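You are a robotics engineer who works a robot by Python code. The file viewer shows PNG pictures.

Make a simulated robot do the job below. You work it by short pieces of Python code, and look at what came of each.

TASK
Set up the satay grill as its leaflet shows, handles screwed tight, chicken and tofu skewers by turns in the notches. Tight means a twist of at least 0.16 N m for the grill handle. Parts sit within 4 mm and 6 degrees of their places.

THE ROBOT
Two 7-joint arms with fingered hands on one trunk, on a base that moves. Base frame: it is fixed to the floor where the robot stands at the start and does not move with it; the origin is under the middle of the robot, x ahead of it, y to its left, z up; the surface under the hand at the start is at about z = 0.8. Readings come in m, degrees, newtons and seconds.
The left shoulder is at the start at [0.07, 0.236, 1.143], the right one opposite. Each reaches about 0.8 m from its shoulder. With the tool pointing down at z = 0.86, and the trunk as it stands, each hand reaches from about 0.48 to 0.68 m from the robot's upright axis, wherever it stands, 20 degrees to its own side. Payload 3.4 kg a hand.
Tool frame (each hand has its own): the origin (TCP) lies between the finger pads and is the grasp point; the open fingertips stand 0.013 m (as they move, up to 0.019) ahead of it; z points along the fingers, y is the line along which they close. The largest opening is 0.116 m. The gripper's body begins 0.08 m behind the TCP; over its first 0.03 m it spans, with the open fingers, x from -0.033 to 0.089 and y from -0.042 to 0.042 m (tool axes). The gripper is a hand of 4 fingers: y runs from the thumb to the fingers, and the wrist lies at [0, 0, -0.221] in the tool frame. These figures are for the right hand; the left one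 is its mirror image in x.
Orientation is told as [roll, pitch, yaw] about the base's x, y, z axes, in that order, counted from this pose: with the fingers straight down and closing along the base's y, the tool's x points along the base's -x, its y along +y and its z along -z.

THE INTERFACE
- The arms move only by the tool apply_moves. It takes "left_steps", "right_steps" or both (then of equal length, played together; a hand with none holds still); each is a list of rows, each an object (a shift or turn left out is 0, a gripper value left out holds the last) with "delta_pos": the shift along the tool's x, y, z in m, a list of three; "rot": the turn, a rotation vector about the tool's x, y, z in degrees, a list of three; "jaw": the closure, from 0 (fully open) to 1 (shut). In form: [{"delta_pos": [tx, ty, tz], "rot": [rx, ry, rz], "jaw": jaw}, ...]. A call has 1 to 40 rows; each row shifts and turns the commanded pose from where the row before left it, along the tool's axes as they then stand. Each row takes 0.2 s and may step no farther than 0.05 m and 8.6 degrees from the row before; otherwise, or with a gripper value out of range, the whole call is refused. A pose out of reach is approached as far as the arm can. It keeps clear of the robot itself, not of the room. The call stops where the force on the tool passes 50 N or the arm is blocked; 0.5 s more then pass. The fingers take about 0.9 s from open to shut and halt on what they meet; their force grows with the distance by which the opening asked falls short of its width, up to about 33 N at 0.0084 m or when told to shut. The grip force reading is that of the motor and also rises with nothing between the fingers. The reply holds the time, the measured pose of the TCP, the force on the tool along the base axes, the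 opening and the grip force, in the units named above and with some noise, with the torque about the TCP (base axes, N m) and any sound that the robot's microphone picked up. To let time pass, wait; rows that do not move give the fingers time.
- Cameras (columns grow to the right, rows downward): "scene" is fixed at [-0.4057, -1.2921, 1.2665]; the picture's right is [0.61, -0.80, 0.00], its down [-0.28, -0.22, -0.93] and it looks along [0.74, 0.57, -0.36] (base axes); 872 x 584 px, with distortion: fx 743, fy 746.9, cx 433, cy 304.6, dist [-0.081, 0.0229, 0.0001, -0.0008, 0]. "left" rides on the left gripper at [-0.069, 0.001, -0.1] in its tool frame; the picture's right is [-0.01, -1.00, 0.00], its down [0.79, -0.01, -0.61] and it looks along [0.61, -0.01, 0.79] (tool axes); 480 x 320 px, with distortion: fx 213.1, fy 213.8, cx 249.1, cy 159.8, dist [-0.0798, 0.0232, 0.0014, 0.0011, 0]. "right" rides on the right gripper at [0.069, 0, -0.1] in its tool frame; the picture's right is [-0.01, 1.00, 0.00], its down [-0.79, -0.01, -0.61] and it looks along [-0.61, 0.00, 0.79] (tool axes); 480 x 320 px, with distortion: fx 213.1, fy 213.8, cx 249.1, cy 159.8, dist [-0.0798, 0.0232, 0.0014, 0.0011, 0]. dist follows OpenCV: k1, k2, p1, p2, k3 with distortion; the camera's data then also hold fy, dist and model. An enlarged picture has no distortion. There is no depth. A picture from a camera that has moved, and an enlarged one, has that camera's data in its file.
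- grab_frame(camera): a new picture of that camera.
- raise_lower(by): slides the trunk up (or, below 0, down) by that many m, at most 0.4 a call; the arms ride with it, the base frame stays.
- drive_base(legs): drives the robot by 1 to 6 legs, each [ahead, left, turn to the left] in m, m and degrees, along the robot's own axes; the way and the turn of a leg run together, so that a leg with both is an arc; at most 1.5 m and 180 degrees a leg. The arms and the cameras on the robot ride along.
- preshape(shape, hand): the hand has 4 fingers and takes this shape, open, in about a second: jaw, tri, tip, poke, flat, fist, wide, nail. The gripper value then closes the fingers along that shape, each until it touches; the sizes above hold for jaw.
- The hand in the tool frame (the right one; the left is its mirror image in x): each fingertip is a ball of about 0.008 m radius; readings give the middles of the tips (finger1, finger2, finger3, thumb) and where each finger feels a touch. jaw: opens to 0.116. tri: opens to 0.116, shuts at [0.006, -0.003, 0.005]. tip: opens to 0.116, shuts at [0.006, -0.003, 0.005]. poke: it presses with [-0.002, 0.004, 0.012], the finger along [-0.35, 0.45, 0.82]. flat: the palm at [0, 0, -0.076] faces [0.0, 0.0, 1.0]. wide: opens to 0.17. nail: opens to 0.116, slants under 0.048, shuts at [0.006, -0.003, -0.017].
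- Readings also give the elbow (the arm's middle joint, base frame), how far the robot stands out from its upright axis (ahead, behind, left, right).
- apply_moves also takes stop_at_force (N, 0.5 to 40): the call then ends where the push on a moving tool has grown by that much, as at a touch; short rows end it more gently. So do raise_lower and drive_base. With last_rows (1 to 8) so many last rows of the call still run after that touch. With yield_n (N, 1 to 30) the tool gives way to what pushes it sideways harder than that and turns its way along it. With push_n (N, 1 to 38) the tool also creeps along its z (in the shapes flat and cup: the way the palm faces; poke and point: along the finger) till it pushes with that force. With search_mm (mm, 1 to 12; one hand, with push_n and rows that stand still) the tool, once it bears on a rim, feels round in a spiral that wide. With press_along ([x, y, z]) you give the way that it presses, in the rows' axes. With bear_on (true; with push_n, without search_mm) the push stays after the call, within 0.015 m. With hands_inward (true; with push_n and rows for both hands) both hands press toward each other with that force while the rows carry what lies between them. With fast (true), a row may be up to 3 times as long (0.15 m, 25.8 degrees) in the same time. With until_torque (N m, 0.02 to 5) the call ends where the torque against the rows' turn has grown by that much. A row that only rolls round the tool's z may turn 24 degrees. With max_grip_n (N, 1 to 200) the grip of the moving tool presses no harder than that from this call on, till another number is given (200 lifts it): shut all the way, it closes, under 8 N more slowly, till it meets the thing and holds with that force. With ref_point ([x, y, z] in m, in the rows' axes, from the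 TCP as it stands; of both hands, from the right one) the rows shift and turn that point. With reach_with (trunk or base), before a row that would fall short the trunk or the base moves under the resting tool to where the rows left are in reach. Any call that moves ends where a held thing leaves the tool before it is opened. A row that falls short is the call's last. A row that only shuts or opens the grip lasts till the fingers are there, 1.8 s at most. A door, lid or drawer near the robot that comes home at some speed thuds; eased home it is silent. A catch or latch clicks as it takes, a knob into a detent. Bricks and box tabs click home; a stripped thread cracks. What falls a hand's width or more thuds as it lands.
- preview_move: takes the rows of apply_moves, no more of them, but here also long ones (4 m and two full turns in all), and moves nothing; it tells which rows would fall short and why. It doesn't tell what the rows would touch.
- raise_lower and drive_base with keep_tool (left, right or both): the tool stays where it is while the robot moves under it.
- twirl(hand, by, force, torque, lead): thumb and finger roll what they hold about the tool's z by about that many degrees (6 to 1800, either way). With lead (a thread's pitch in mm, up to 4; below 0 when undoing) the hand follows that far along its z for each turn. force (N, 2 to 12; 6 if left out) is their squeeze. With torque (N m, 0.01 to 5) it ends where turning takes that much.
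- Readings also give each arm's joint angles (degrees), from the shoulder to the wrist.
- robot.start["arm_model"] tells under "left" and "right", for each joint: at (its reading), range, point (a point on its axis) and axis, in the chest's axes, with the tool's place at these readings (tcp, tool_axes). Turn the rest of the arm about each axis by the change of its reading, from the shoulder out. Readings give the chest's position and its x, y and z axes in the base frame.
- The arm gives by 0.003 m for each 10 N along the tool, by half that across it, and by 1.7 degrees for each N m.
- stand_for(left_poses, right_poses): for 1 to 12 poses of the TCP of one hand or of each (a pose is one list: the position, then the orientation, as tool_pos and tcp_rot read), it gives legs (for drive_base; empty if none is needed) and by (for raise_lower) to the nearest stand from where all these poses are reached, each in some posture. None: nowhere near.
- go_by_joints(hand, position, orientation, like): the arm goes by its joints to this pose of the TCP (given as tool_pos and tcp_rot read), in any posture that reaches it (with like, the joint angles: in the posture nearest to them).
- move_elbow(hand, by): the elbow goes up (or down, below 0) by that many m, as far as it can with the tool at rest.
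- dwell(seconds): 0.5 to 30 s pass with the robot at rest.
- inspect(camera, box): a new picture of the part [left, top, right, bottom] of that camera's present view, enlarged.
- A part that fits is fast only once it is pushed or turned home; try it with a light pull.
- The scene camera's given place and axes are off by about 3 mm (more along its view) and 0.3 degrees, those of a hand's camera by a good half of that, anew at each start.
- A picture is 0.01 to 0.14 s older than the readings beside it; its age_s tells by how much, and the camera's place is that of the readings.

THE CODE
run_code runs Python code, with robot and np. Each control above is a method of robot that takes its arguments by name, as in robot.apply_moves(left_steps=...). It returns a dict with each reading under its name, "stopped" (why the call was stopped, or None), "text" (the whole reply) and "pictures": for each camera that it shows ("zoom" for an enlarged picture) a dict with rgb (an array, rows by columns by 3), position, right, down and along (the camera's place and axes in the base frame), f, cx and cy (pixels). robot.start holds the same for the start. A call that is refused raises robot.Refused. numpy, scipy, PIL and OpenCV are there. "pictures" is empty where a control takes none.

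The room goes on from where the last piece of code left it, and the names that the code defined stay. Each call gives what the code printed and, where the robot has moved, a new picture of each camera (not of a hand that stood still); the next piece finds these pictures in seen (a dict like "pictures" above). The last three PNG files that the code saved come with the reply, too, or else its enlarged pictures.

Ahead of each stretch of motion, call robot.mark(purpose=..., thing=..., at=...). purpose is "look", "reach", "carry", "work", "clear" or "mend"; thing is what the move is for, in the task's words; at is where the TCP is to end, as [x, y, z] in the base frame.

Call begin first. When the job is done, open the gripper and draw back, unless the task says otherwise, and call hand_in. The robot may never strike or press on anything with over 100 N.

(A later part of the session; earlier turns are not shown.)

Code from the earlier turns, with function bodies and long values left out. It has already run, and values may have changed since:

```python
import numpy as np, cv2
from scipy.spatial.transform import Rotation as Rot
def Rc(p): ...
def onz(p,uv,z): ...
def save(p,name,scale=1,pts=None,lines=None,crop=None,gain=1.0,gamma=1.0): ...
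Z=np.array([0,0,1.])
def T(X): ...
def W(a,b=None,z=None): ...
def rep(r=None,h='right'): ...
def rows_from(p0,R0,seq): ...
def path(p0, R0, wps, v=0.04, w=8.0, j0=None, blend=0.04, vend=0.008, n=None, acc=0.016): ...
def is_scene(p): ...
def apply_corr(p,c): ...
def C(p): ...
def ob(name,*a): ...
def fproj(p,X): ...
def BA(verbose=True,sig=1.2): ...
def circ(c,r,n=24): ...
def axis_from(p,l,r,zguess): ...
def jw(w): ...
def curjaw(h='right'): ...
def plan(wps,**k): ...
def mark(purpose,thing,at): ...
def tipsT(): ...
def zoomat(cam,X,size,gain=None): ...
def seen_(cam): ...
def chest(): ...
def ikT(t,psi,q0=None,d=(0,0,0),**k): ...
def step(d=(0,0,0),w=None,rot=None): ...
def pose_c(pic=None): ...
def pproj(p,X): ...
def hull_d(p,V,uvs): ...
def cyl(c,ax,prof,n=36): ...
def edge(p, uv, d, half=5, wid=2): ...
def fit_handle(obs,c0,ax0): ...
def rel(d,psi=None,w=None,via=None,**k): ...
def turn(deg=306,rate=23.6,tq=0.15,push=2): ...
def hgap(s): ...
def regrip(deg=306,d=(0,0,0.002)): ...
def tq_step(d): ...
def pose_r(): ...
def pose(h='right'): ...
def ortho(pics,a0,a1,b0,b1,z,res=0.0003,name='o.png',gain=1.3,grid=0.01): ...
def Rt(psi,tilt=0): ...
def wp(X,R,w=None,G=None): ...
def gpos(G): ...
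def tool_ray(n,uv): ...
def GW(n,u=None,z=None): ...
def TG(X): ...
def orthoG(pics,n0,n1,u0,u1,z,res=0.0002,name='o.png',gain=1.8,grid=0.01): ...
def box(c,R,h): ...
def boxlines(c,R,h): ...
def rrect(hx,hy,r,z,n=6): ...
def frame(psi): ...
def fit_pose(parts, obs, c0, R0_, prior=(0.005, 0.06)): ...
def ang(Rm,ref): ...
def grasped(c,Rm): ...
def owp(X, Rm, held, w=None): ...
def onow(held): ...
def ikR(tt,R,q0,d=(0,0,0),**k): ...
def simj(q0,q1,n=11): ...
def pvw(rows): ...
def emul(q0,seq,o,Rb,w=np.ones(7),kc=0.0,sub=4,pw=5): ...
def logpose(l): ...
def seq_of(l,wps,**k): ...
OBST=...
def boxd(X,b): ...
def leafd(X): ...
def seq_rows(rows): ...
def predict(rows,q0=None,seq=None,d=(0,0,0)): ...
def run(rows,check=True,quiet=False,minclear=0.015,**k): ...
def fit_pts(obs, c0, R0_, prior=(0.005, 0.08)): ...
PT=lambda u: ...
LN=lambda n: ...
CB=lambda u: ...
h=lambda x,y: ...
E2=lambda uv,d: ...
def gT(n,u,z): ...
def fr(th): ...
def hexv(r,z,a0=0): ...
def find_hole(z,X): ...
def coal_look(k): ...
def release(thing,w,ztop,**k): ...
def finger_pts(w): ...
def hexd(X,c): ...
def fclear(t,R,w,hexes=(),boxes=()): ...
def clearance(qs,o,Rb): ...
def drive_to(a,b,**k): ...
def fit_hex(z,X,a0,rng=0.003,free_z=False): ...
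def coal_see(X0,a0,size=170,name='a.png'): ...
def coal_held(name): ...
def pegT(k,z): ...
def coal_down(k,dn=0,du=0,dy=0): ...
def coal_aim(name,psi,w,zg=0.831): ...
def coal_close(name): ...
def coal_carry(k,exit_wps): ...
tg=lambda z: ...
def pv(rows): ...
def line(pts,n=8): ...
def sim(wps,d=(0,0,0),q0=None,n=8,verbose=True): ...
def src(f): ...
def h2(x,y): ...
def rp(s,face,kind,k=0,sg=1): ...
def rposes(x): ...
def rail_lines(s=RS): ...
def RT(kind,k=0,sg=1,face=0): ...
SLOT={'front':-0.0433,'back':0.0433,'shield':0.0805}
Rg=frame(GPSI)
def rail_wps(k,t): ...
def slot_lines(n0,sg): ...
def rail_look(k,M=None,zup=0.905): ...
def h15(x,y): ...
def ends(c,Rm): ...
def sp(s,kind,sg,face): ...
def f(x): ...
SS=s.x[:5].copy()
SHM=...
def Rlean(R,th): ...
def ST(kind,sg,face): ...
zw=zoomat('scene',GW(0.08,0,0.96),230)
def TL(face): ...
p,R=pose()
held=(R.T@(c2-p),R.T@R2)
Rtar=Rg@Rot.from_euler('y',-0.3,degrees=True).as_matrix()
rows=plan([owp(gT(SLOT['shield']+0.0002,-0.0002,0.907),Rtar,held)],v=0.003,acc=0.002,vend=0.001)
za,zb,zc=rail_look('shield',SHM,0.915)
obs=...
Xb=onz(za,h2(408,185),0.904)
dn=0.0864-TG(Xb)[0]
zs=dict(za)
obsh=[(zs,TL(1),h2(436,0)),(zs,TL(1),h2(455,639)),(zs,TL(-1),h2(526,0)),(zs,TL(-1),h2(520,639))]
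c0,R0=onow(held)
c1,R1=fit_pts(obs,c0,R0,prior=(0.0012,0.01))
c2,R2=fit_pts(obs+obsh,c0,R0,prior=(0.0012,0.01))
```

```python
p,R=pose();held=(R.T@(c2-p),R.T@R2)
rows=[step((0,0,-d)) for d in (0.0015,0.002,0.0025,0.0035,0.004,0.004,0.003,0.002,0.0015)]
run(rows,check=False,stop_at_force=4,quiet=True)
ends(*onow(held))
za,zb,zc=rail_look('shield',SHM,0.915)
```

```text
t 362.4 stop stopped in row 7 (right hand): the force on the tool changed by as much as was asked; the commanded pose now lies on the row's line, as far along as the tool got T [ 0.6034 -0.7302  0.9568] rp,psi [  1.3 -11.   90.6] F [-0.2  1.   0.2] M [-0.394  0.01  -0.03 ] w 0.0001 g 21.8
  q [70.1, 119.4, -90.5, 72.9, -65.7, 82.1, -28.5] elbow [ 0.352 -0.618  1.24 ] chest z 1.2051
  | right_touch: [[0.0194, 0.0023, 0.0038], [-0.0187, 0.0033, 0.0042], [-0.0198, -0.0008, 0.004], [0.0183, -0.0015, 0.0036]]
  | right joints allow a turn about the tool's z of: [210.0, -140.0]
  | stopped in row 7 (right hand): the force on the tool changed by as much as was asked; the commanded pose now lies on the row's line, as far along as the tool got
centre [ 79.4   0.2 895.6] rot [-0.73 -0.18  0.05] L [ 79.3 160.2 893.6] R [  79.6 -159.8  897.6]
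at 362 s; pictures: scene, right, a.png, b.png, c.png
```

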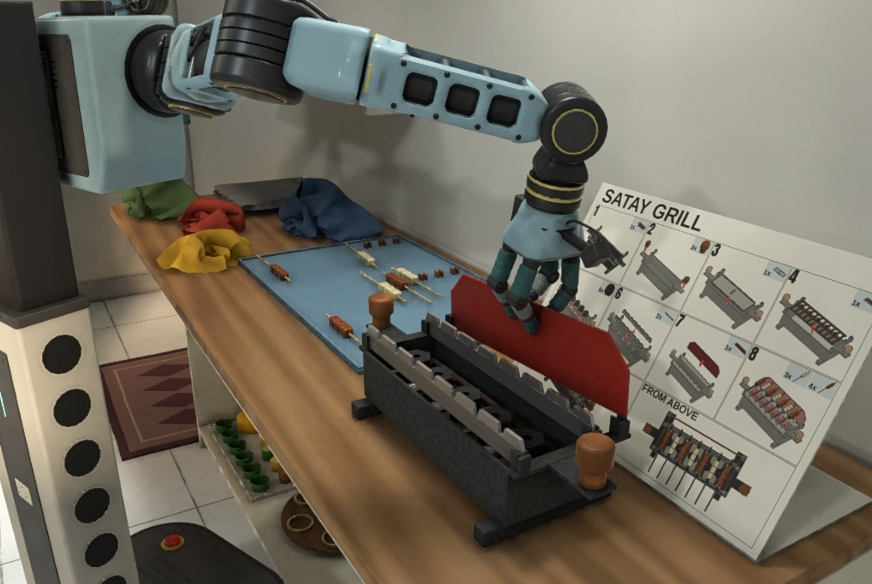

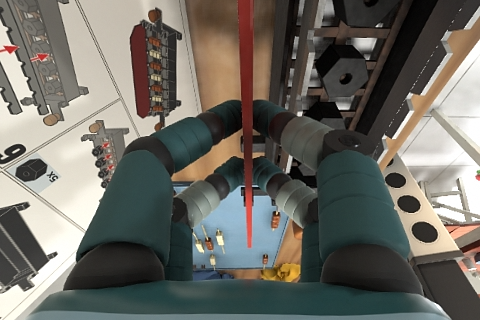

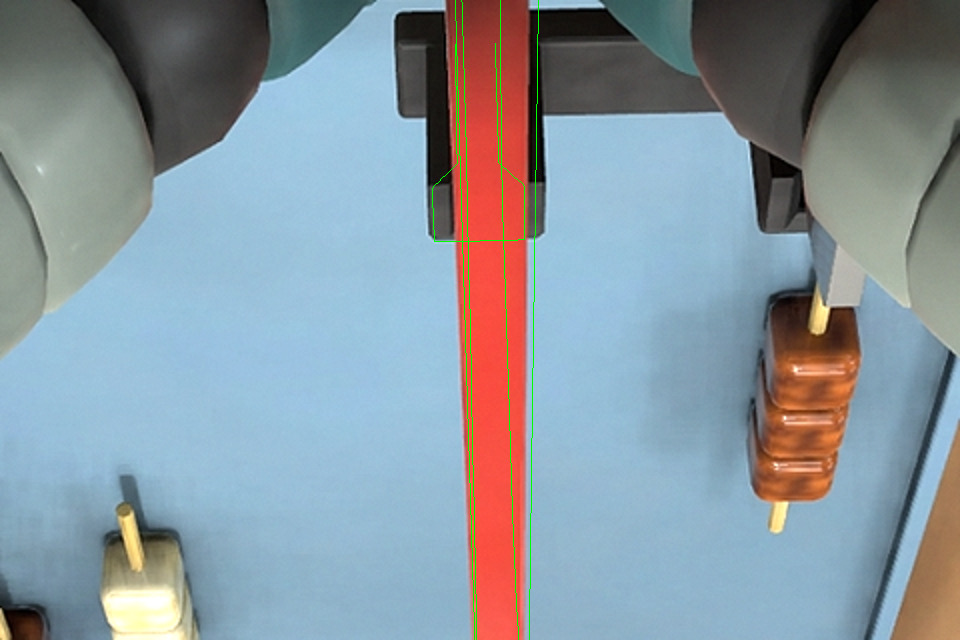

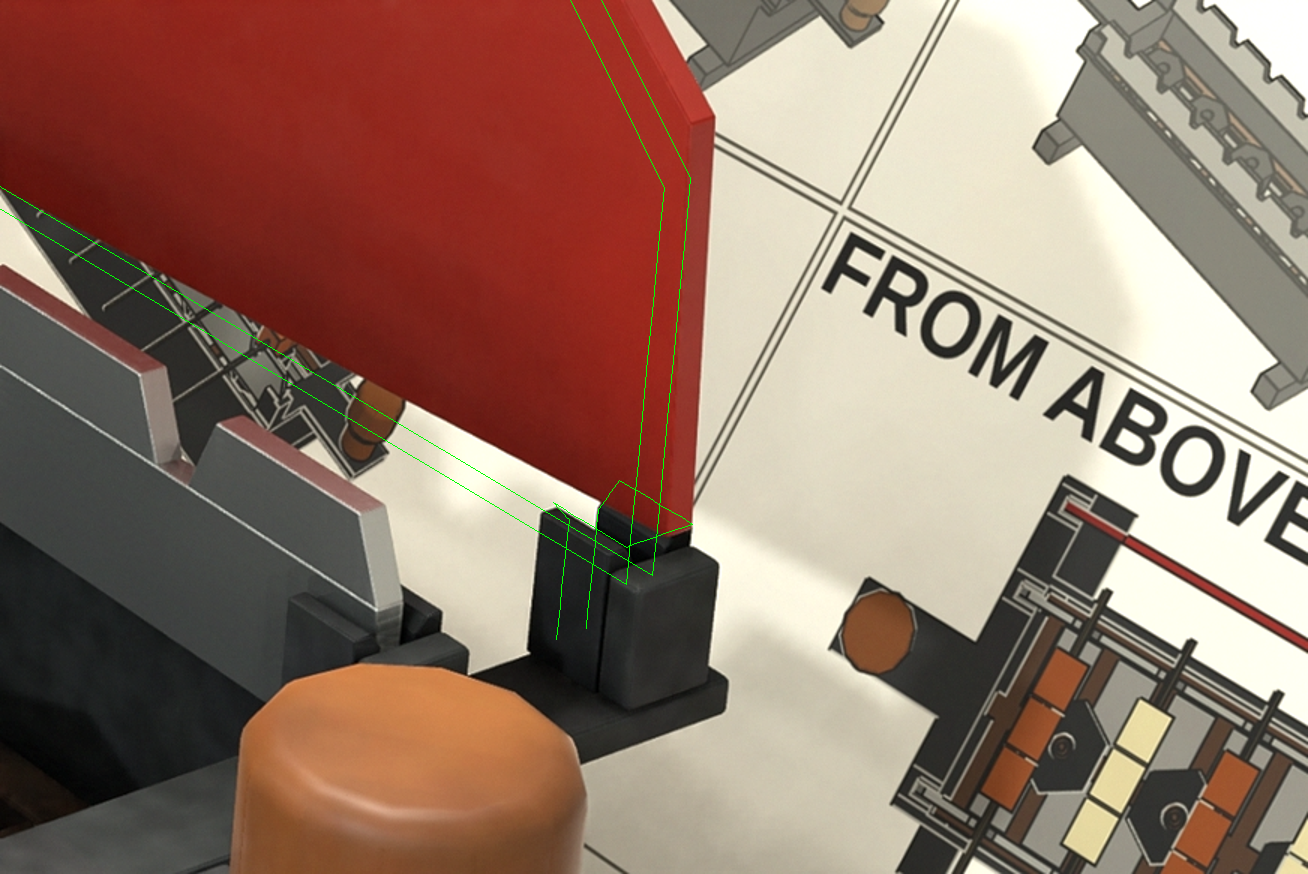

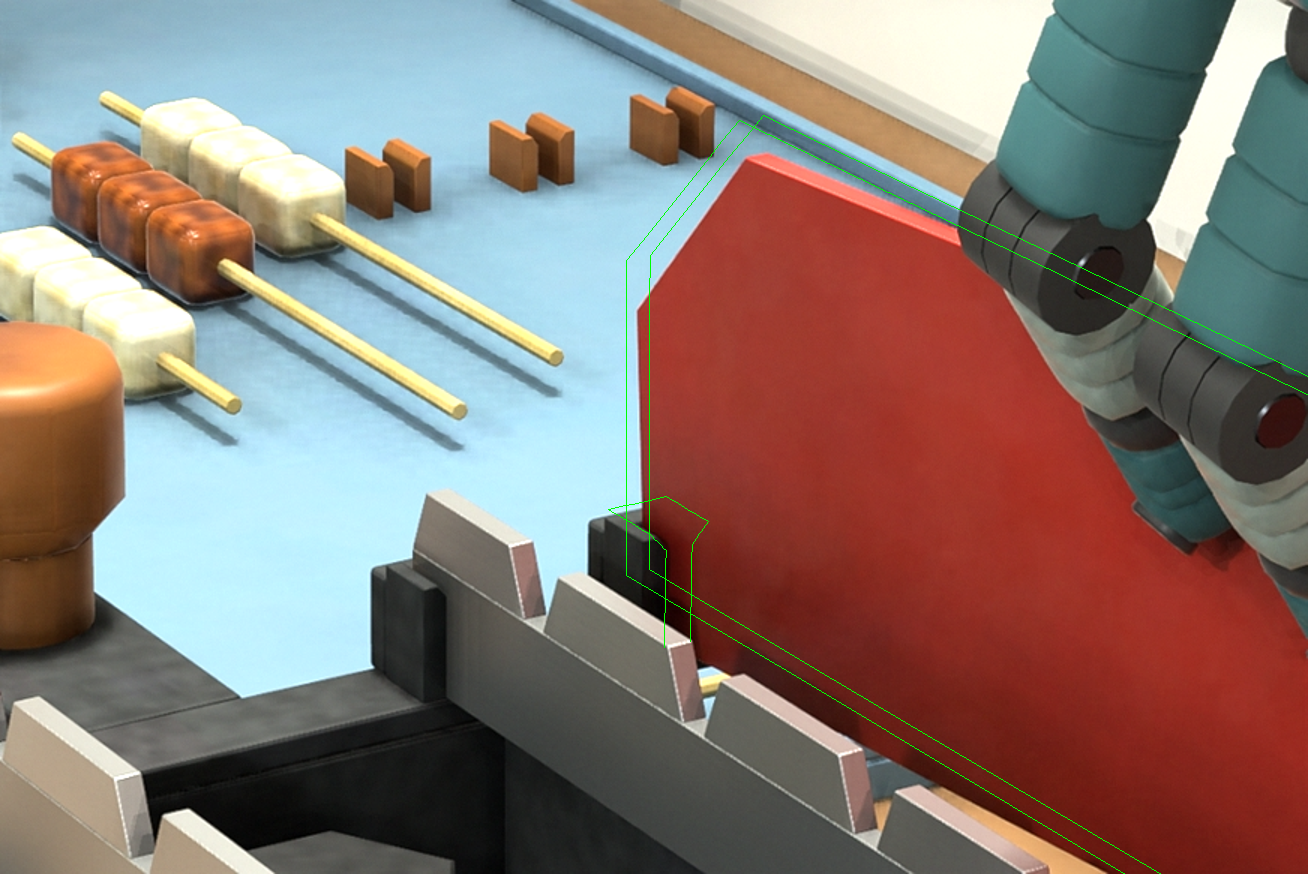

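```python
obs=[(zb,ST('bot',-1,-1),h15(667,535)),(zb,ST('bot',-1,1),h15(691,526)),(zb,ST('sh',-1,-1),h15(690,124)),(zb,ST('sh',-1,1),h15(714,116)),(zc,ST('sh',1,-1),h15(637,311)),(zc,ST('top',1,-1),h15(748,157)),(zc,ST('top',1,1),h15(770,152))]
Xb=onz(za,h2(429,185),0.904);dn=0.0864-TG(Xb)[0];print(dn,TG(onz(za,h2(546,185),0.904)))
zs=dict(za);zs['position']=np.array(za['position'])+W((dn,0,0))
obsh=[(zs,TL(1),h2(445,0)),(zs,TL(1),h2(471,639)),(zs,TL(-1),h2(530,0)),(zs,TL(-1),h2(526,639))]
c0,R0=onow(held);ends(c0,R0)
c1,R1=fit_pts(obs,c0,R0,prior=(0.003,0.05));ends(c1,R1)
c2,R2=fit_pts(obs+obsh,c0,R0,prior=(0.003,0.05));ends(c2,R2)
zq=zoomat('scene',GW(0.08,-0.16,0.9),60);save(zq,'a.png',1.2,gain=2.2)
print([(TG(onz(zb,h15(*uv),0.9035))*1000).round(1) for uv in [(667,535),(691,526)]])
```

```text
0.0010869138751045393 [0.0727 0.1498 0.904 ]
centre [ 79.4   0.2 895.6] rot [-0.73 -0.18  0.05] L [ 79.3 160.2 893.6] R [  79.6 -159.8  897.6]
res [-1.3 -0.2  0.2 -0.3 -0.2  0.2  1.6  0.1  0.9 -1.7 -1.1  0.5  0.   0.8] sd [1.42 0.81 0.7 ] [0.14 0.28 0.12]
centre [ 79.4  -4.9 896.7] rot [-3.43  0.04  0.05] L [ 79.2 154.8 887.2] R [  79.5 -164.6  906.3]
res [-1.6 -0.8 -0.1 -0.9  0.1  0.6  1.9  0.5  0.7 -2.  -0.9  0.5  0.2  0.8  0.8  1.1 -0.5 -1.1] sd [0.45 0.17 0.16] [0.1  0.28 0.05]
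centre [ 80.6  -3.3 895.9] rot [-3.33  0.11  0.19] L [ 80.1 156.4 886.6] R [  81.1 -163.   905.2]
[array([  81.5, -161.2,  903.5]), array([  85.2, -161.1,  903.5])]
at 362 s; pictures: a.png
```

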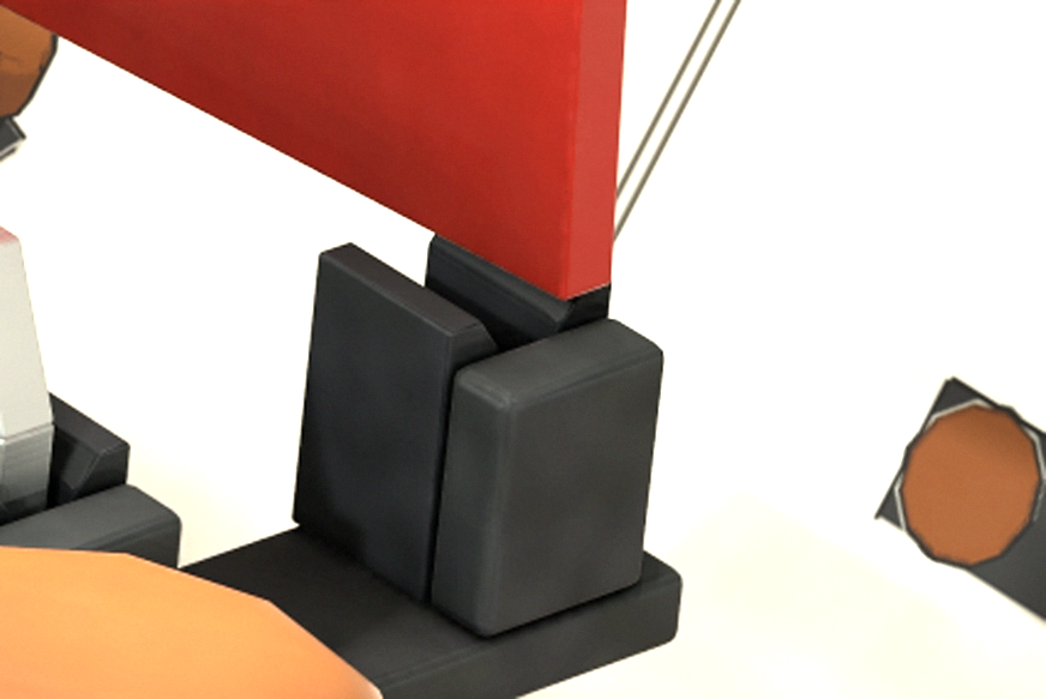

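```python
def pose_from_ends(Lp,Rp,lean=0):
    Lw,Rw=GW(*(np.array(Lp)/1000)),GW(*(np.array(Rp)/1000));y=(Lw-Rw)/np.linalg.norm(Lw-Rw);x=np.cross(y,Z);x/=np.linalg.norm(x)
    return (Lw+Rw)/2,np.c_[x,y,np.cross(x,y)]@Rot.from_euler('y',lean,degrees=True).as_matrix()
cc,Rc=pose_from_ends((80.1,157.9,885.6),(82.7,-161.6,904.0),0.1)
p,R=pose();held=(R.T@(cc-p),R.T@Rc)
mark('mend','shield',T(p)+[0,0.002,-0.010])
ca,Ra=pose_from_ends((80.1,157.9,888.0),(82.7,-161.6,906.5),0.1)
cb,Rb_=pose_from_ends((80.0,159.7,888.0),(79.9,-159.8,906.0),0.1)
rows=plan([owp(T(ca),Ra,held),owp(T(cb),Rb_,held)],v=0.002,acc=0.002,vend=0.001,blend=0.0005)
run(rows,check=False,quiet=True);print(len(rows));rep()
ends(*onow(held))
za,zb,zc=rail_look('shield',SHM,0.915)
```

```text
Traceback (most recent call last):
  File "code166", line 5, in <module>
    p,R=pose();held=(R.T@(cc-p),R.T@Rc)
        ~~~~^^
  File "code43", line 5, in pose
    p1,R1_=pose_r();p2,R2_=pose_c()
                           ~~~~~~^^
TypeError: 'numpy.ndarray' object is not callable
at 362 s; pictures: none, as the robot has not moved
```

```python
print(type(pose_c))
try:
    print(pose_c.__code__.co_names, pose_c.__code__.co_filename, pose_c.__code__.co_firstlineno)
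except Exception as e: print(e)
import types
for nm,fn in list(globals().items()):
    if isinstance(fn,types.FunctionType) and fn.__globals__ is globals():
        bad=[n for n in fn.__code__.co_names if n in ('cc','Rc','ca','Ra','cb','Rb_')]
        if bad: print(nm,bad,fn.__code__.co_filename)
import linecache
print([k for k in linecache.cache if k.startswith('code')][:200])
```

```text
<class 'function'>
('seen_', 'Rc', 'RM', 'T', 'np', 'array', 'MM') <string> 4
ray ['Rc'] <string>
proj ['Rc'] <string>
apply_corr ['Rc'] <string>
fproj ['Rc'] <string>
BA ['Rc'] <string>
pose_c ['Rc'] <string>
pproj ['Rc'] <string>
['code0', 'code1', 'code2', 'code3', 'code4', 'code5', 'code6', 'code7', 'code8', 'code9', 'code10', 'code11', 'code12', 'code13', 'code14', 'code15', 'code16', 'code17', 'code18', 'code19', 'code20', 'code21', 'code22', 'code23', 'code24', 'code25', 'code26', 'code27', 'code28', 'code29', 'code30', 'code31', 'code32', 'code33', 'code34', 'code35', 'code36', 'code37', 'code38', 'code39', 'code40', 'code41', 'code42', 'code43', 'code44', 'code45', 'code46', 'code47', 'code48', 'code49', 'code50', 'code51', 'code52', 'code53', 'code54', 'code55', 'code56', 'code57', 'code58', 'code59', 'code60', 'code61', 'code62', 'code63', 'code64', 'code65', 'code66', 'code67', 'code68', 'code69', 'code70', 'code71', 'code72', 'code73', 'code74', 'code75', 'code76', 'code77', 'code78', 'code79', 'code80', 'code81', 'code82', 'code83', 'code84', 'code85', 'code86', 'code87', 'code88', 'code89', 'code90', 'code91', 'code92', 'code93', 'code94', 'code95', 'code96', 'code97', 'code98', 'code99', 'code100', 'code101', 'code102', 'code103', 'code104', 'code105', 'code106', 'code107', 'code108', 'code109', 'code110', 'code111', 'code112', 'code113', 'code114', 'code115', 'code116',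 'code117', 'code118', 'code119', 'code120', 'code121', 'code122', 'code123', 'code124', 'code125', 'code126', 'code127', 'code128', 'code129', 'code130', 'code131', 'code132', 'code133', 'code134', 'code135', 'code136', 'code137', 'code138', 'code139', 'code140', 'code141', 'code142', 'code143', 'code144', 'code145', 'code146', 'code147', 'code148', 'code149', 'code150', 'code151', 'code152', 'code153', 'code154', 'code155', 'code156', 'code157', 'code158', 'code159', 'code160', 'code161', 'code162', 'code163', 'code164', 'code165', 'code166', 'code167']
at 362 s; pictures: none, as the robot has not moved
```

```python
def Rc(p):
    M=np.array([p['right'],p['down'],p['along']],float).T
    u,s,vt=np.linalg.svd(M); return u@vt
import dis,ast
def gnames(co):
    s=set(i.argval for i in dis.get_instructions(co) if i.opname=='LOAD_GLOBAL')
    for c_ in co.co_consts:
        if isinstance(c_,types.CodeType): s|=gnames(c_)
    return s
used={}
for nm,fn in list(globals().items()):
    if isinstance(fn,types.FunctionType) and fn.__globals__ is globals():
        fnm=fn.__code__.co_filename
        if fnm=='<string>' or int(fnm[4:])<117:
            for n in gnames(fn.__code__): used.setdefault(n,[]).append(nm)
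asg=set()
for k in range(117,168):
    tr=ast.parse(''.join(linecache.cache['code%d'%k][2]))
    def top(n):
        for ch in ast.iter_child_nodes(n):
            if isinstance(ch,ast.FunctionDef): asg.add(ch.name);continue
            if isinstance(ch,(ast.Lambda,ast.ListComp)): continue
            if isinstance(ch,ast.Name) and isinstance(ch.ctx,ast.Store): asg.add(ch.id)
            top(ch)
    top(tr)
print({n:used[n] for n in asg if n in used})
```

```text
{'Rc': ['ray', 'proj', 'apply_corr', 'fproj', 'BA', 'pose_c', 'pproj'], 'held': ['coal_look', 'coal_down', 'coal_carry']}
at 362 s; pictures: none, as the robot has not moved
```

```python
PROT=set(used)
cs,Rs=pose_from_ends((80.1,157.9,885.6),(82.7,-161.6,904.0),0.1)
p,R=pose();held=(R.T@(cs-p),R.T@Rs)
mark('mend','shield',T(p)+[0,0.002,-0.010])
ca,Ra=pose_from_ends((80.1,157.9,888.0),(82.7,-161.6,906.5),0.1)
cb,Rb_=pose_from_ends((80.0,159.7,888.0),(79.9,-159.8,906.0),0.1)
rows=plan([owp(T(ca),Ra,held),owp(T(cb),Rb_,held)],v=0.002,acc=0.002,vend=0.001,blend=0.0005)
run(rows,check=False,quiet=True);print(len(rows));rep()
ends(*onow(held))
za,zb,zc=rail_look('shield',SHM,0.915)
```

```text
4
t 363.8 stop None T [ 0.6027 -0.7297  0.9602] rp,psi [  1.3 -12.1  90.1] F [-0.5 -2.2 -2.9] M [-0.112  0.008 -0.05 ] w 0.0001 g 22.2
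  q [70.2, 119.6, -90.4, 72.5, -64.8, 82.9, -28.5] elbow [ 0.353 -0.621  1.244] chest z 1.2058
  | right_touch: [[0.0189, 0.0019, 0.0035], [-0.0187, 0.0023, 0.004], [-0.0191, -0.002, 0.0038], [0.0192, -0.0015, 0.0036]]
  | right joints allow a turn about the tool's z of: [210.0, -140.0]
centre [ 81.1   0.4 897.2] rot [-2.2   0.03 -0.07] L [ 81.3 160.3 891. ] R [  80.9 -159.5  903.3]
at 364 s; pictures: scene, a.png, b.png, c.png
```

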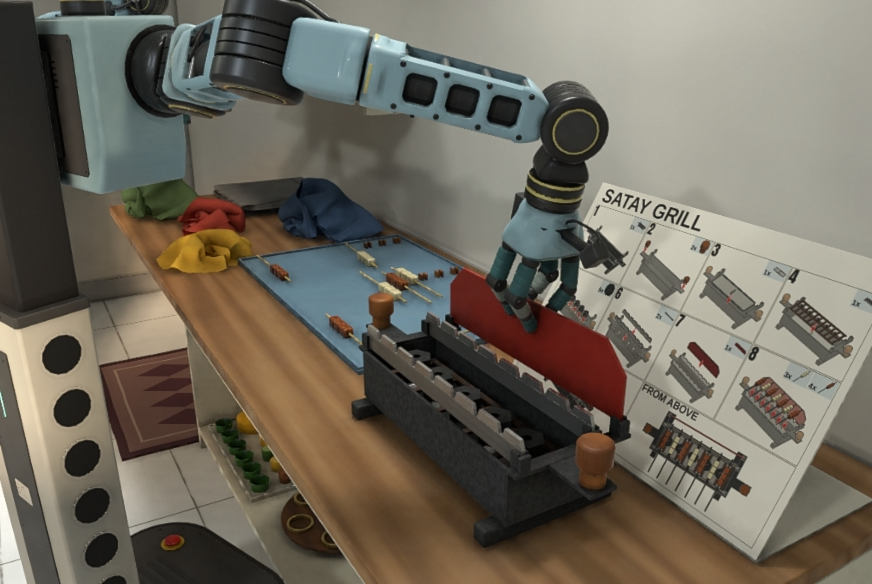

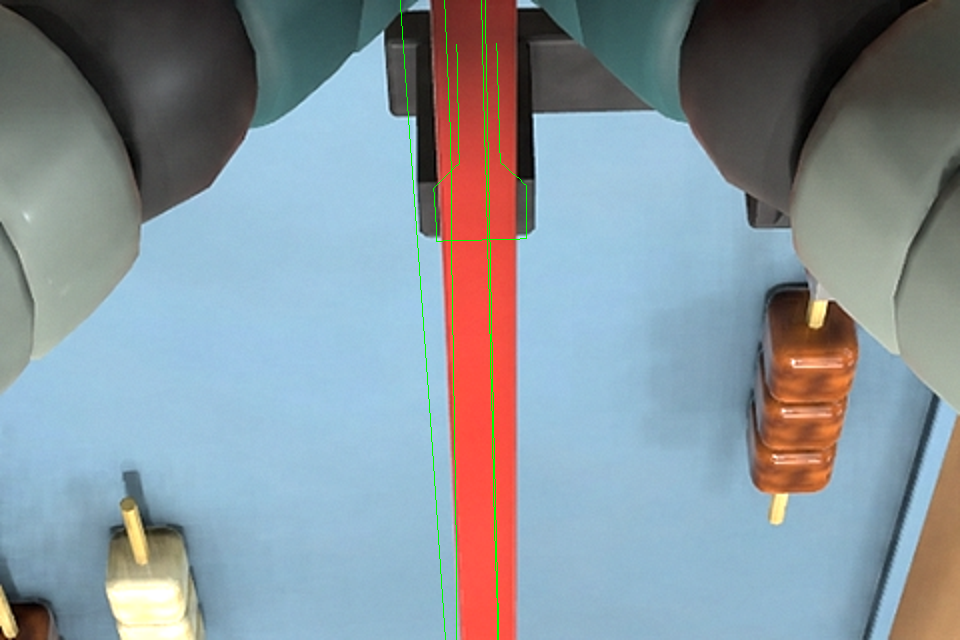

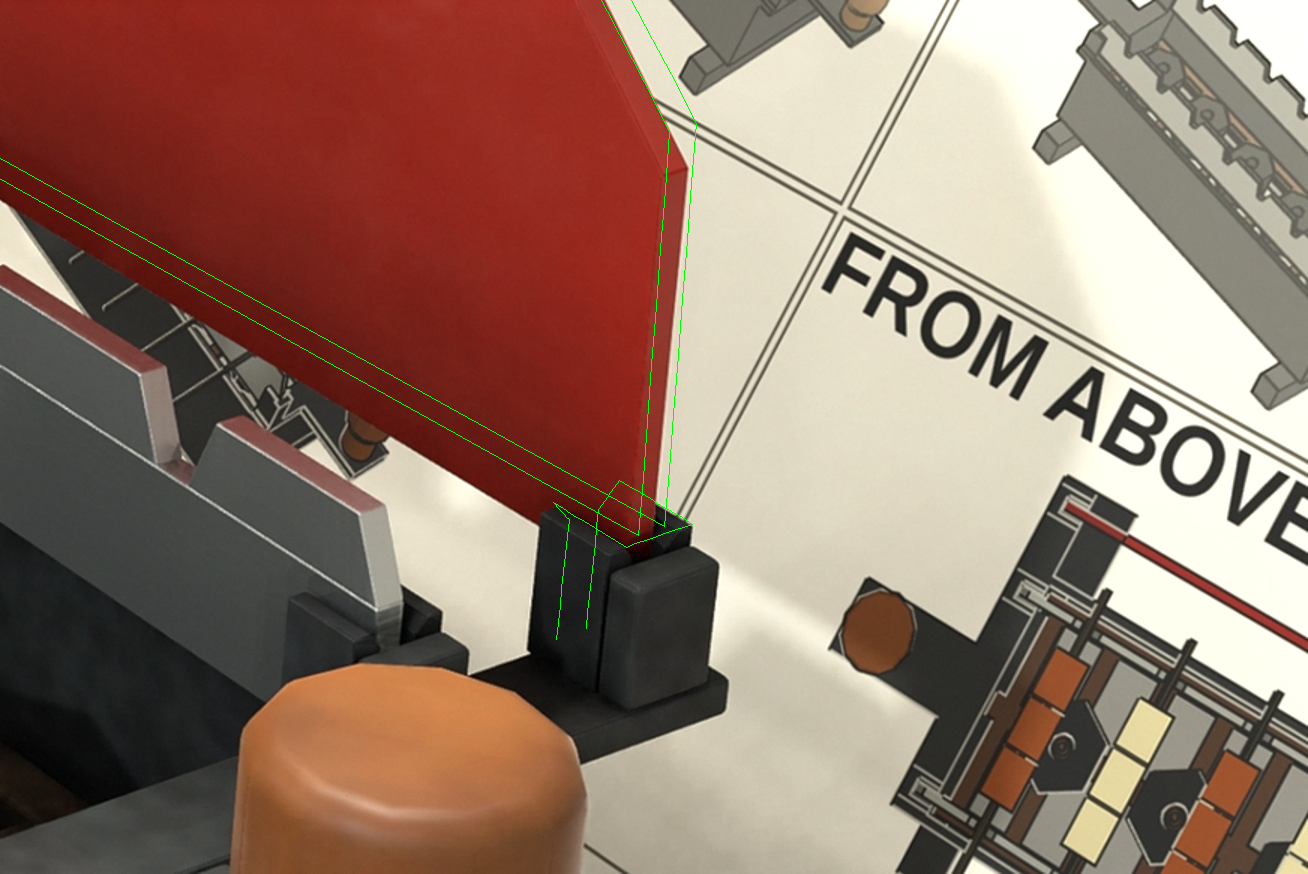

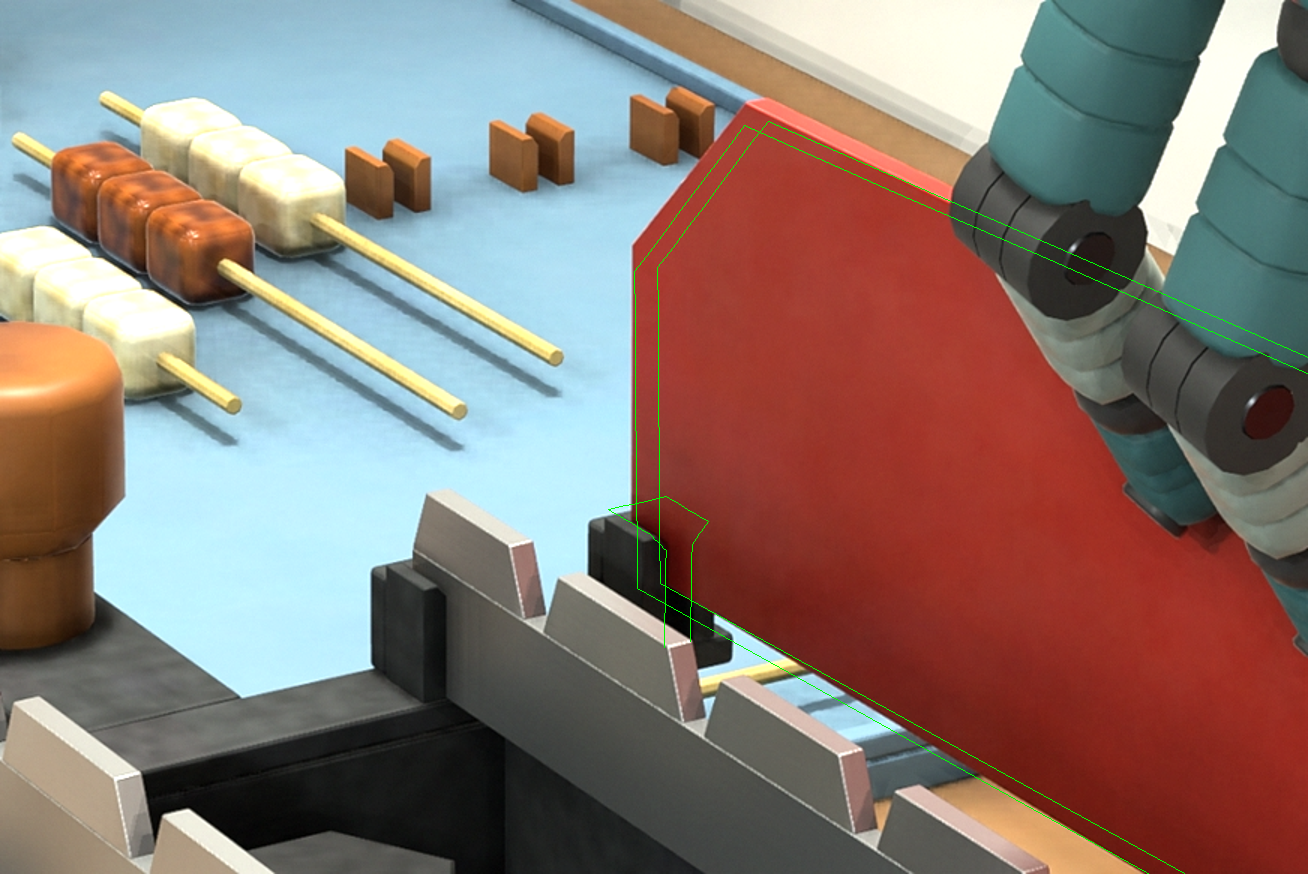

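```python
mark('carry','shield',T(pose()[0])+[0,0,-0.011])
rows=[step((0,-0.0007,-0.002))]+[step((0,0,-d)) for d in (0.003,0.003,0.003,0.002,0.0015)]
run(rows,check=False,stop_at_force=6,quiet=True);rep()
zw=zoomat('scene',GW(0.08,0,0.93),230)
save(zw,'a.png',1.5,lines=[GW(0.08,0,0.8856)+L@Rg.T for L in SHM],gain=1.3)
```

```text
t 365.7 stop stopped in row 6 (right hand): the force on the tool changed by as much as was asked; the commanded pose now lies on the row's line, as far along as the tool got T [ 0.6022 -0.7303  0.9495] rp,psi [  1.3 -12.2  90.1] F [ 0.6 -1.5 -2.6] M [-0.005 -0.013 -0.02 ] w 0.0001 g 22.1
  q [70.3, 118.8, -92.4, 71.9, -64.1, 81.3, -29.3] elbow [ 0.356 -0.617  1.239] chest z 1.2058
  | right_touch: [[0.0191, 0.0024, 0.0039], [-0.0192, 0.003, 0.004], [-0.0188, -0.0011, 0.0038], [0.0183, -0.0026, 0.0037]]
  | right joints allow a turn about the tool's z of: [210.0, -140.0]
  | stopped in row 6 (right hand): the force on the tool changed by as much as was asked; the commanded pose now lies on the row's line, as far along as the tool got
t 365.7 stop stopped in row 6 (right hand): the force on the tool changed by as much as was asked; the commanded pose now lies on the row's line, as far along as the tool got T [ 0.6022 -0.7303  0.9495] rp,psi [  1.3 -12.2  90.1] F [ 0.6 -1.5 -2.6] M [-0.005 -0.013 -0.02 ] w 0.0001 g 22.1
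  q [70.3, 118.8, -92.4, 71.9, -64.1, 81.3, -29.3] elbow [ 0.356 -0.617  1.239] chest z 1.2058
  | right_touch: [[0.0191, 0.0024, 0.0039], [-0.0192, 0.003, 0.004], [-0.0188, -0.0011, 0.0038], [0.0183, -0.0026, 0.0037]]
  | right joints allow a turn about the tool's z of: [210.0, -140.0]
  | stopped in row 6 (right hand): the force on the tool changed by as much as was asked; the commanded pose now lies on the row's line, as far along as the tool got
at 366 s; pictures: scene, right, a.png
```

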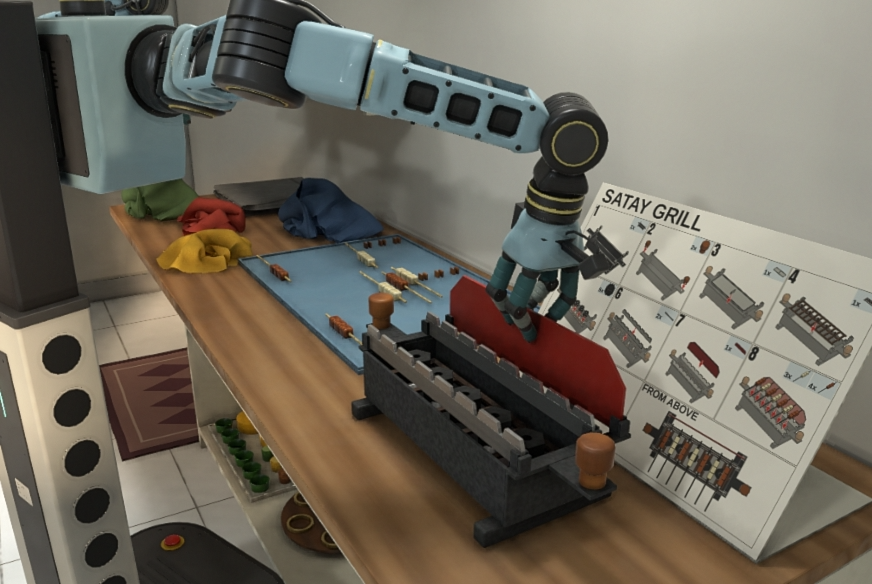

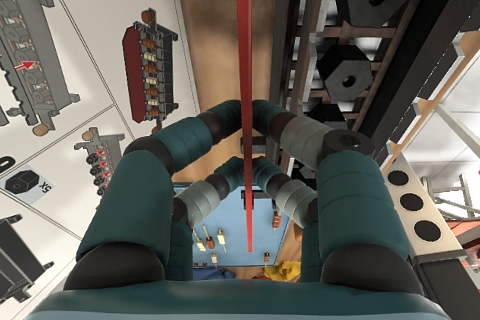

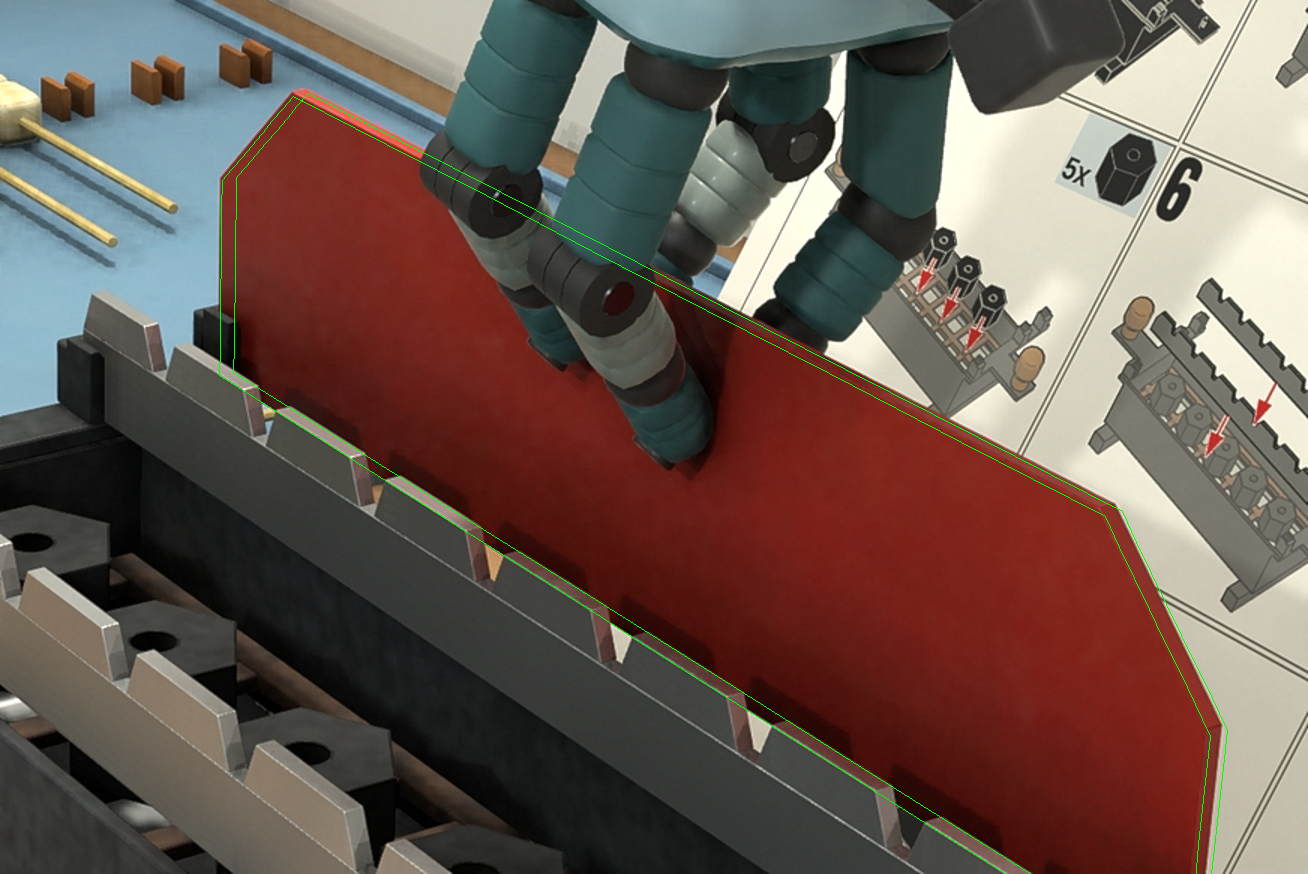

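```python
release('shield',0.022,0.995)
OBST['shield']=((0.597,-0.893,0.88),(0.606,-0.570,0.965));OBST['rails']=((0.474,-0.893,0.88),(0.57,-0.570,0.916))
zw=zoomat('scene',GW(0.08,0,0.93),230)
save(zw,'a.png',1.2,lines=[GW(0.08,0,0.8856)+L@Rg.T for L in SHM],gain=1.3)
zk1=zoomat('scene',W((0.705,-0.17,0.817)),120);save(zk1,'b.png',1.5,gain=1.1)
zk2=zoomat('scene',W((0.536,-0.2,0.817)),170);save(zk2,'c.png',1.5,gain=1.1)
```

```text
at 368 s; pictures: scene, right, a.png, b.png, c.png
```

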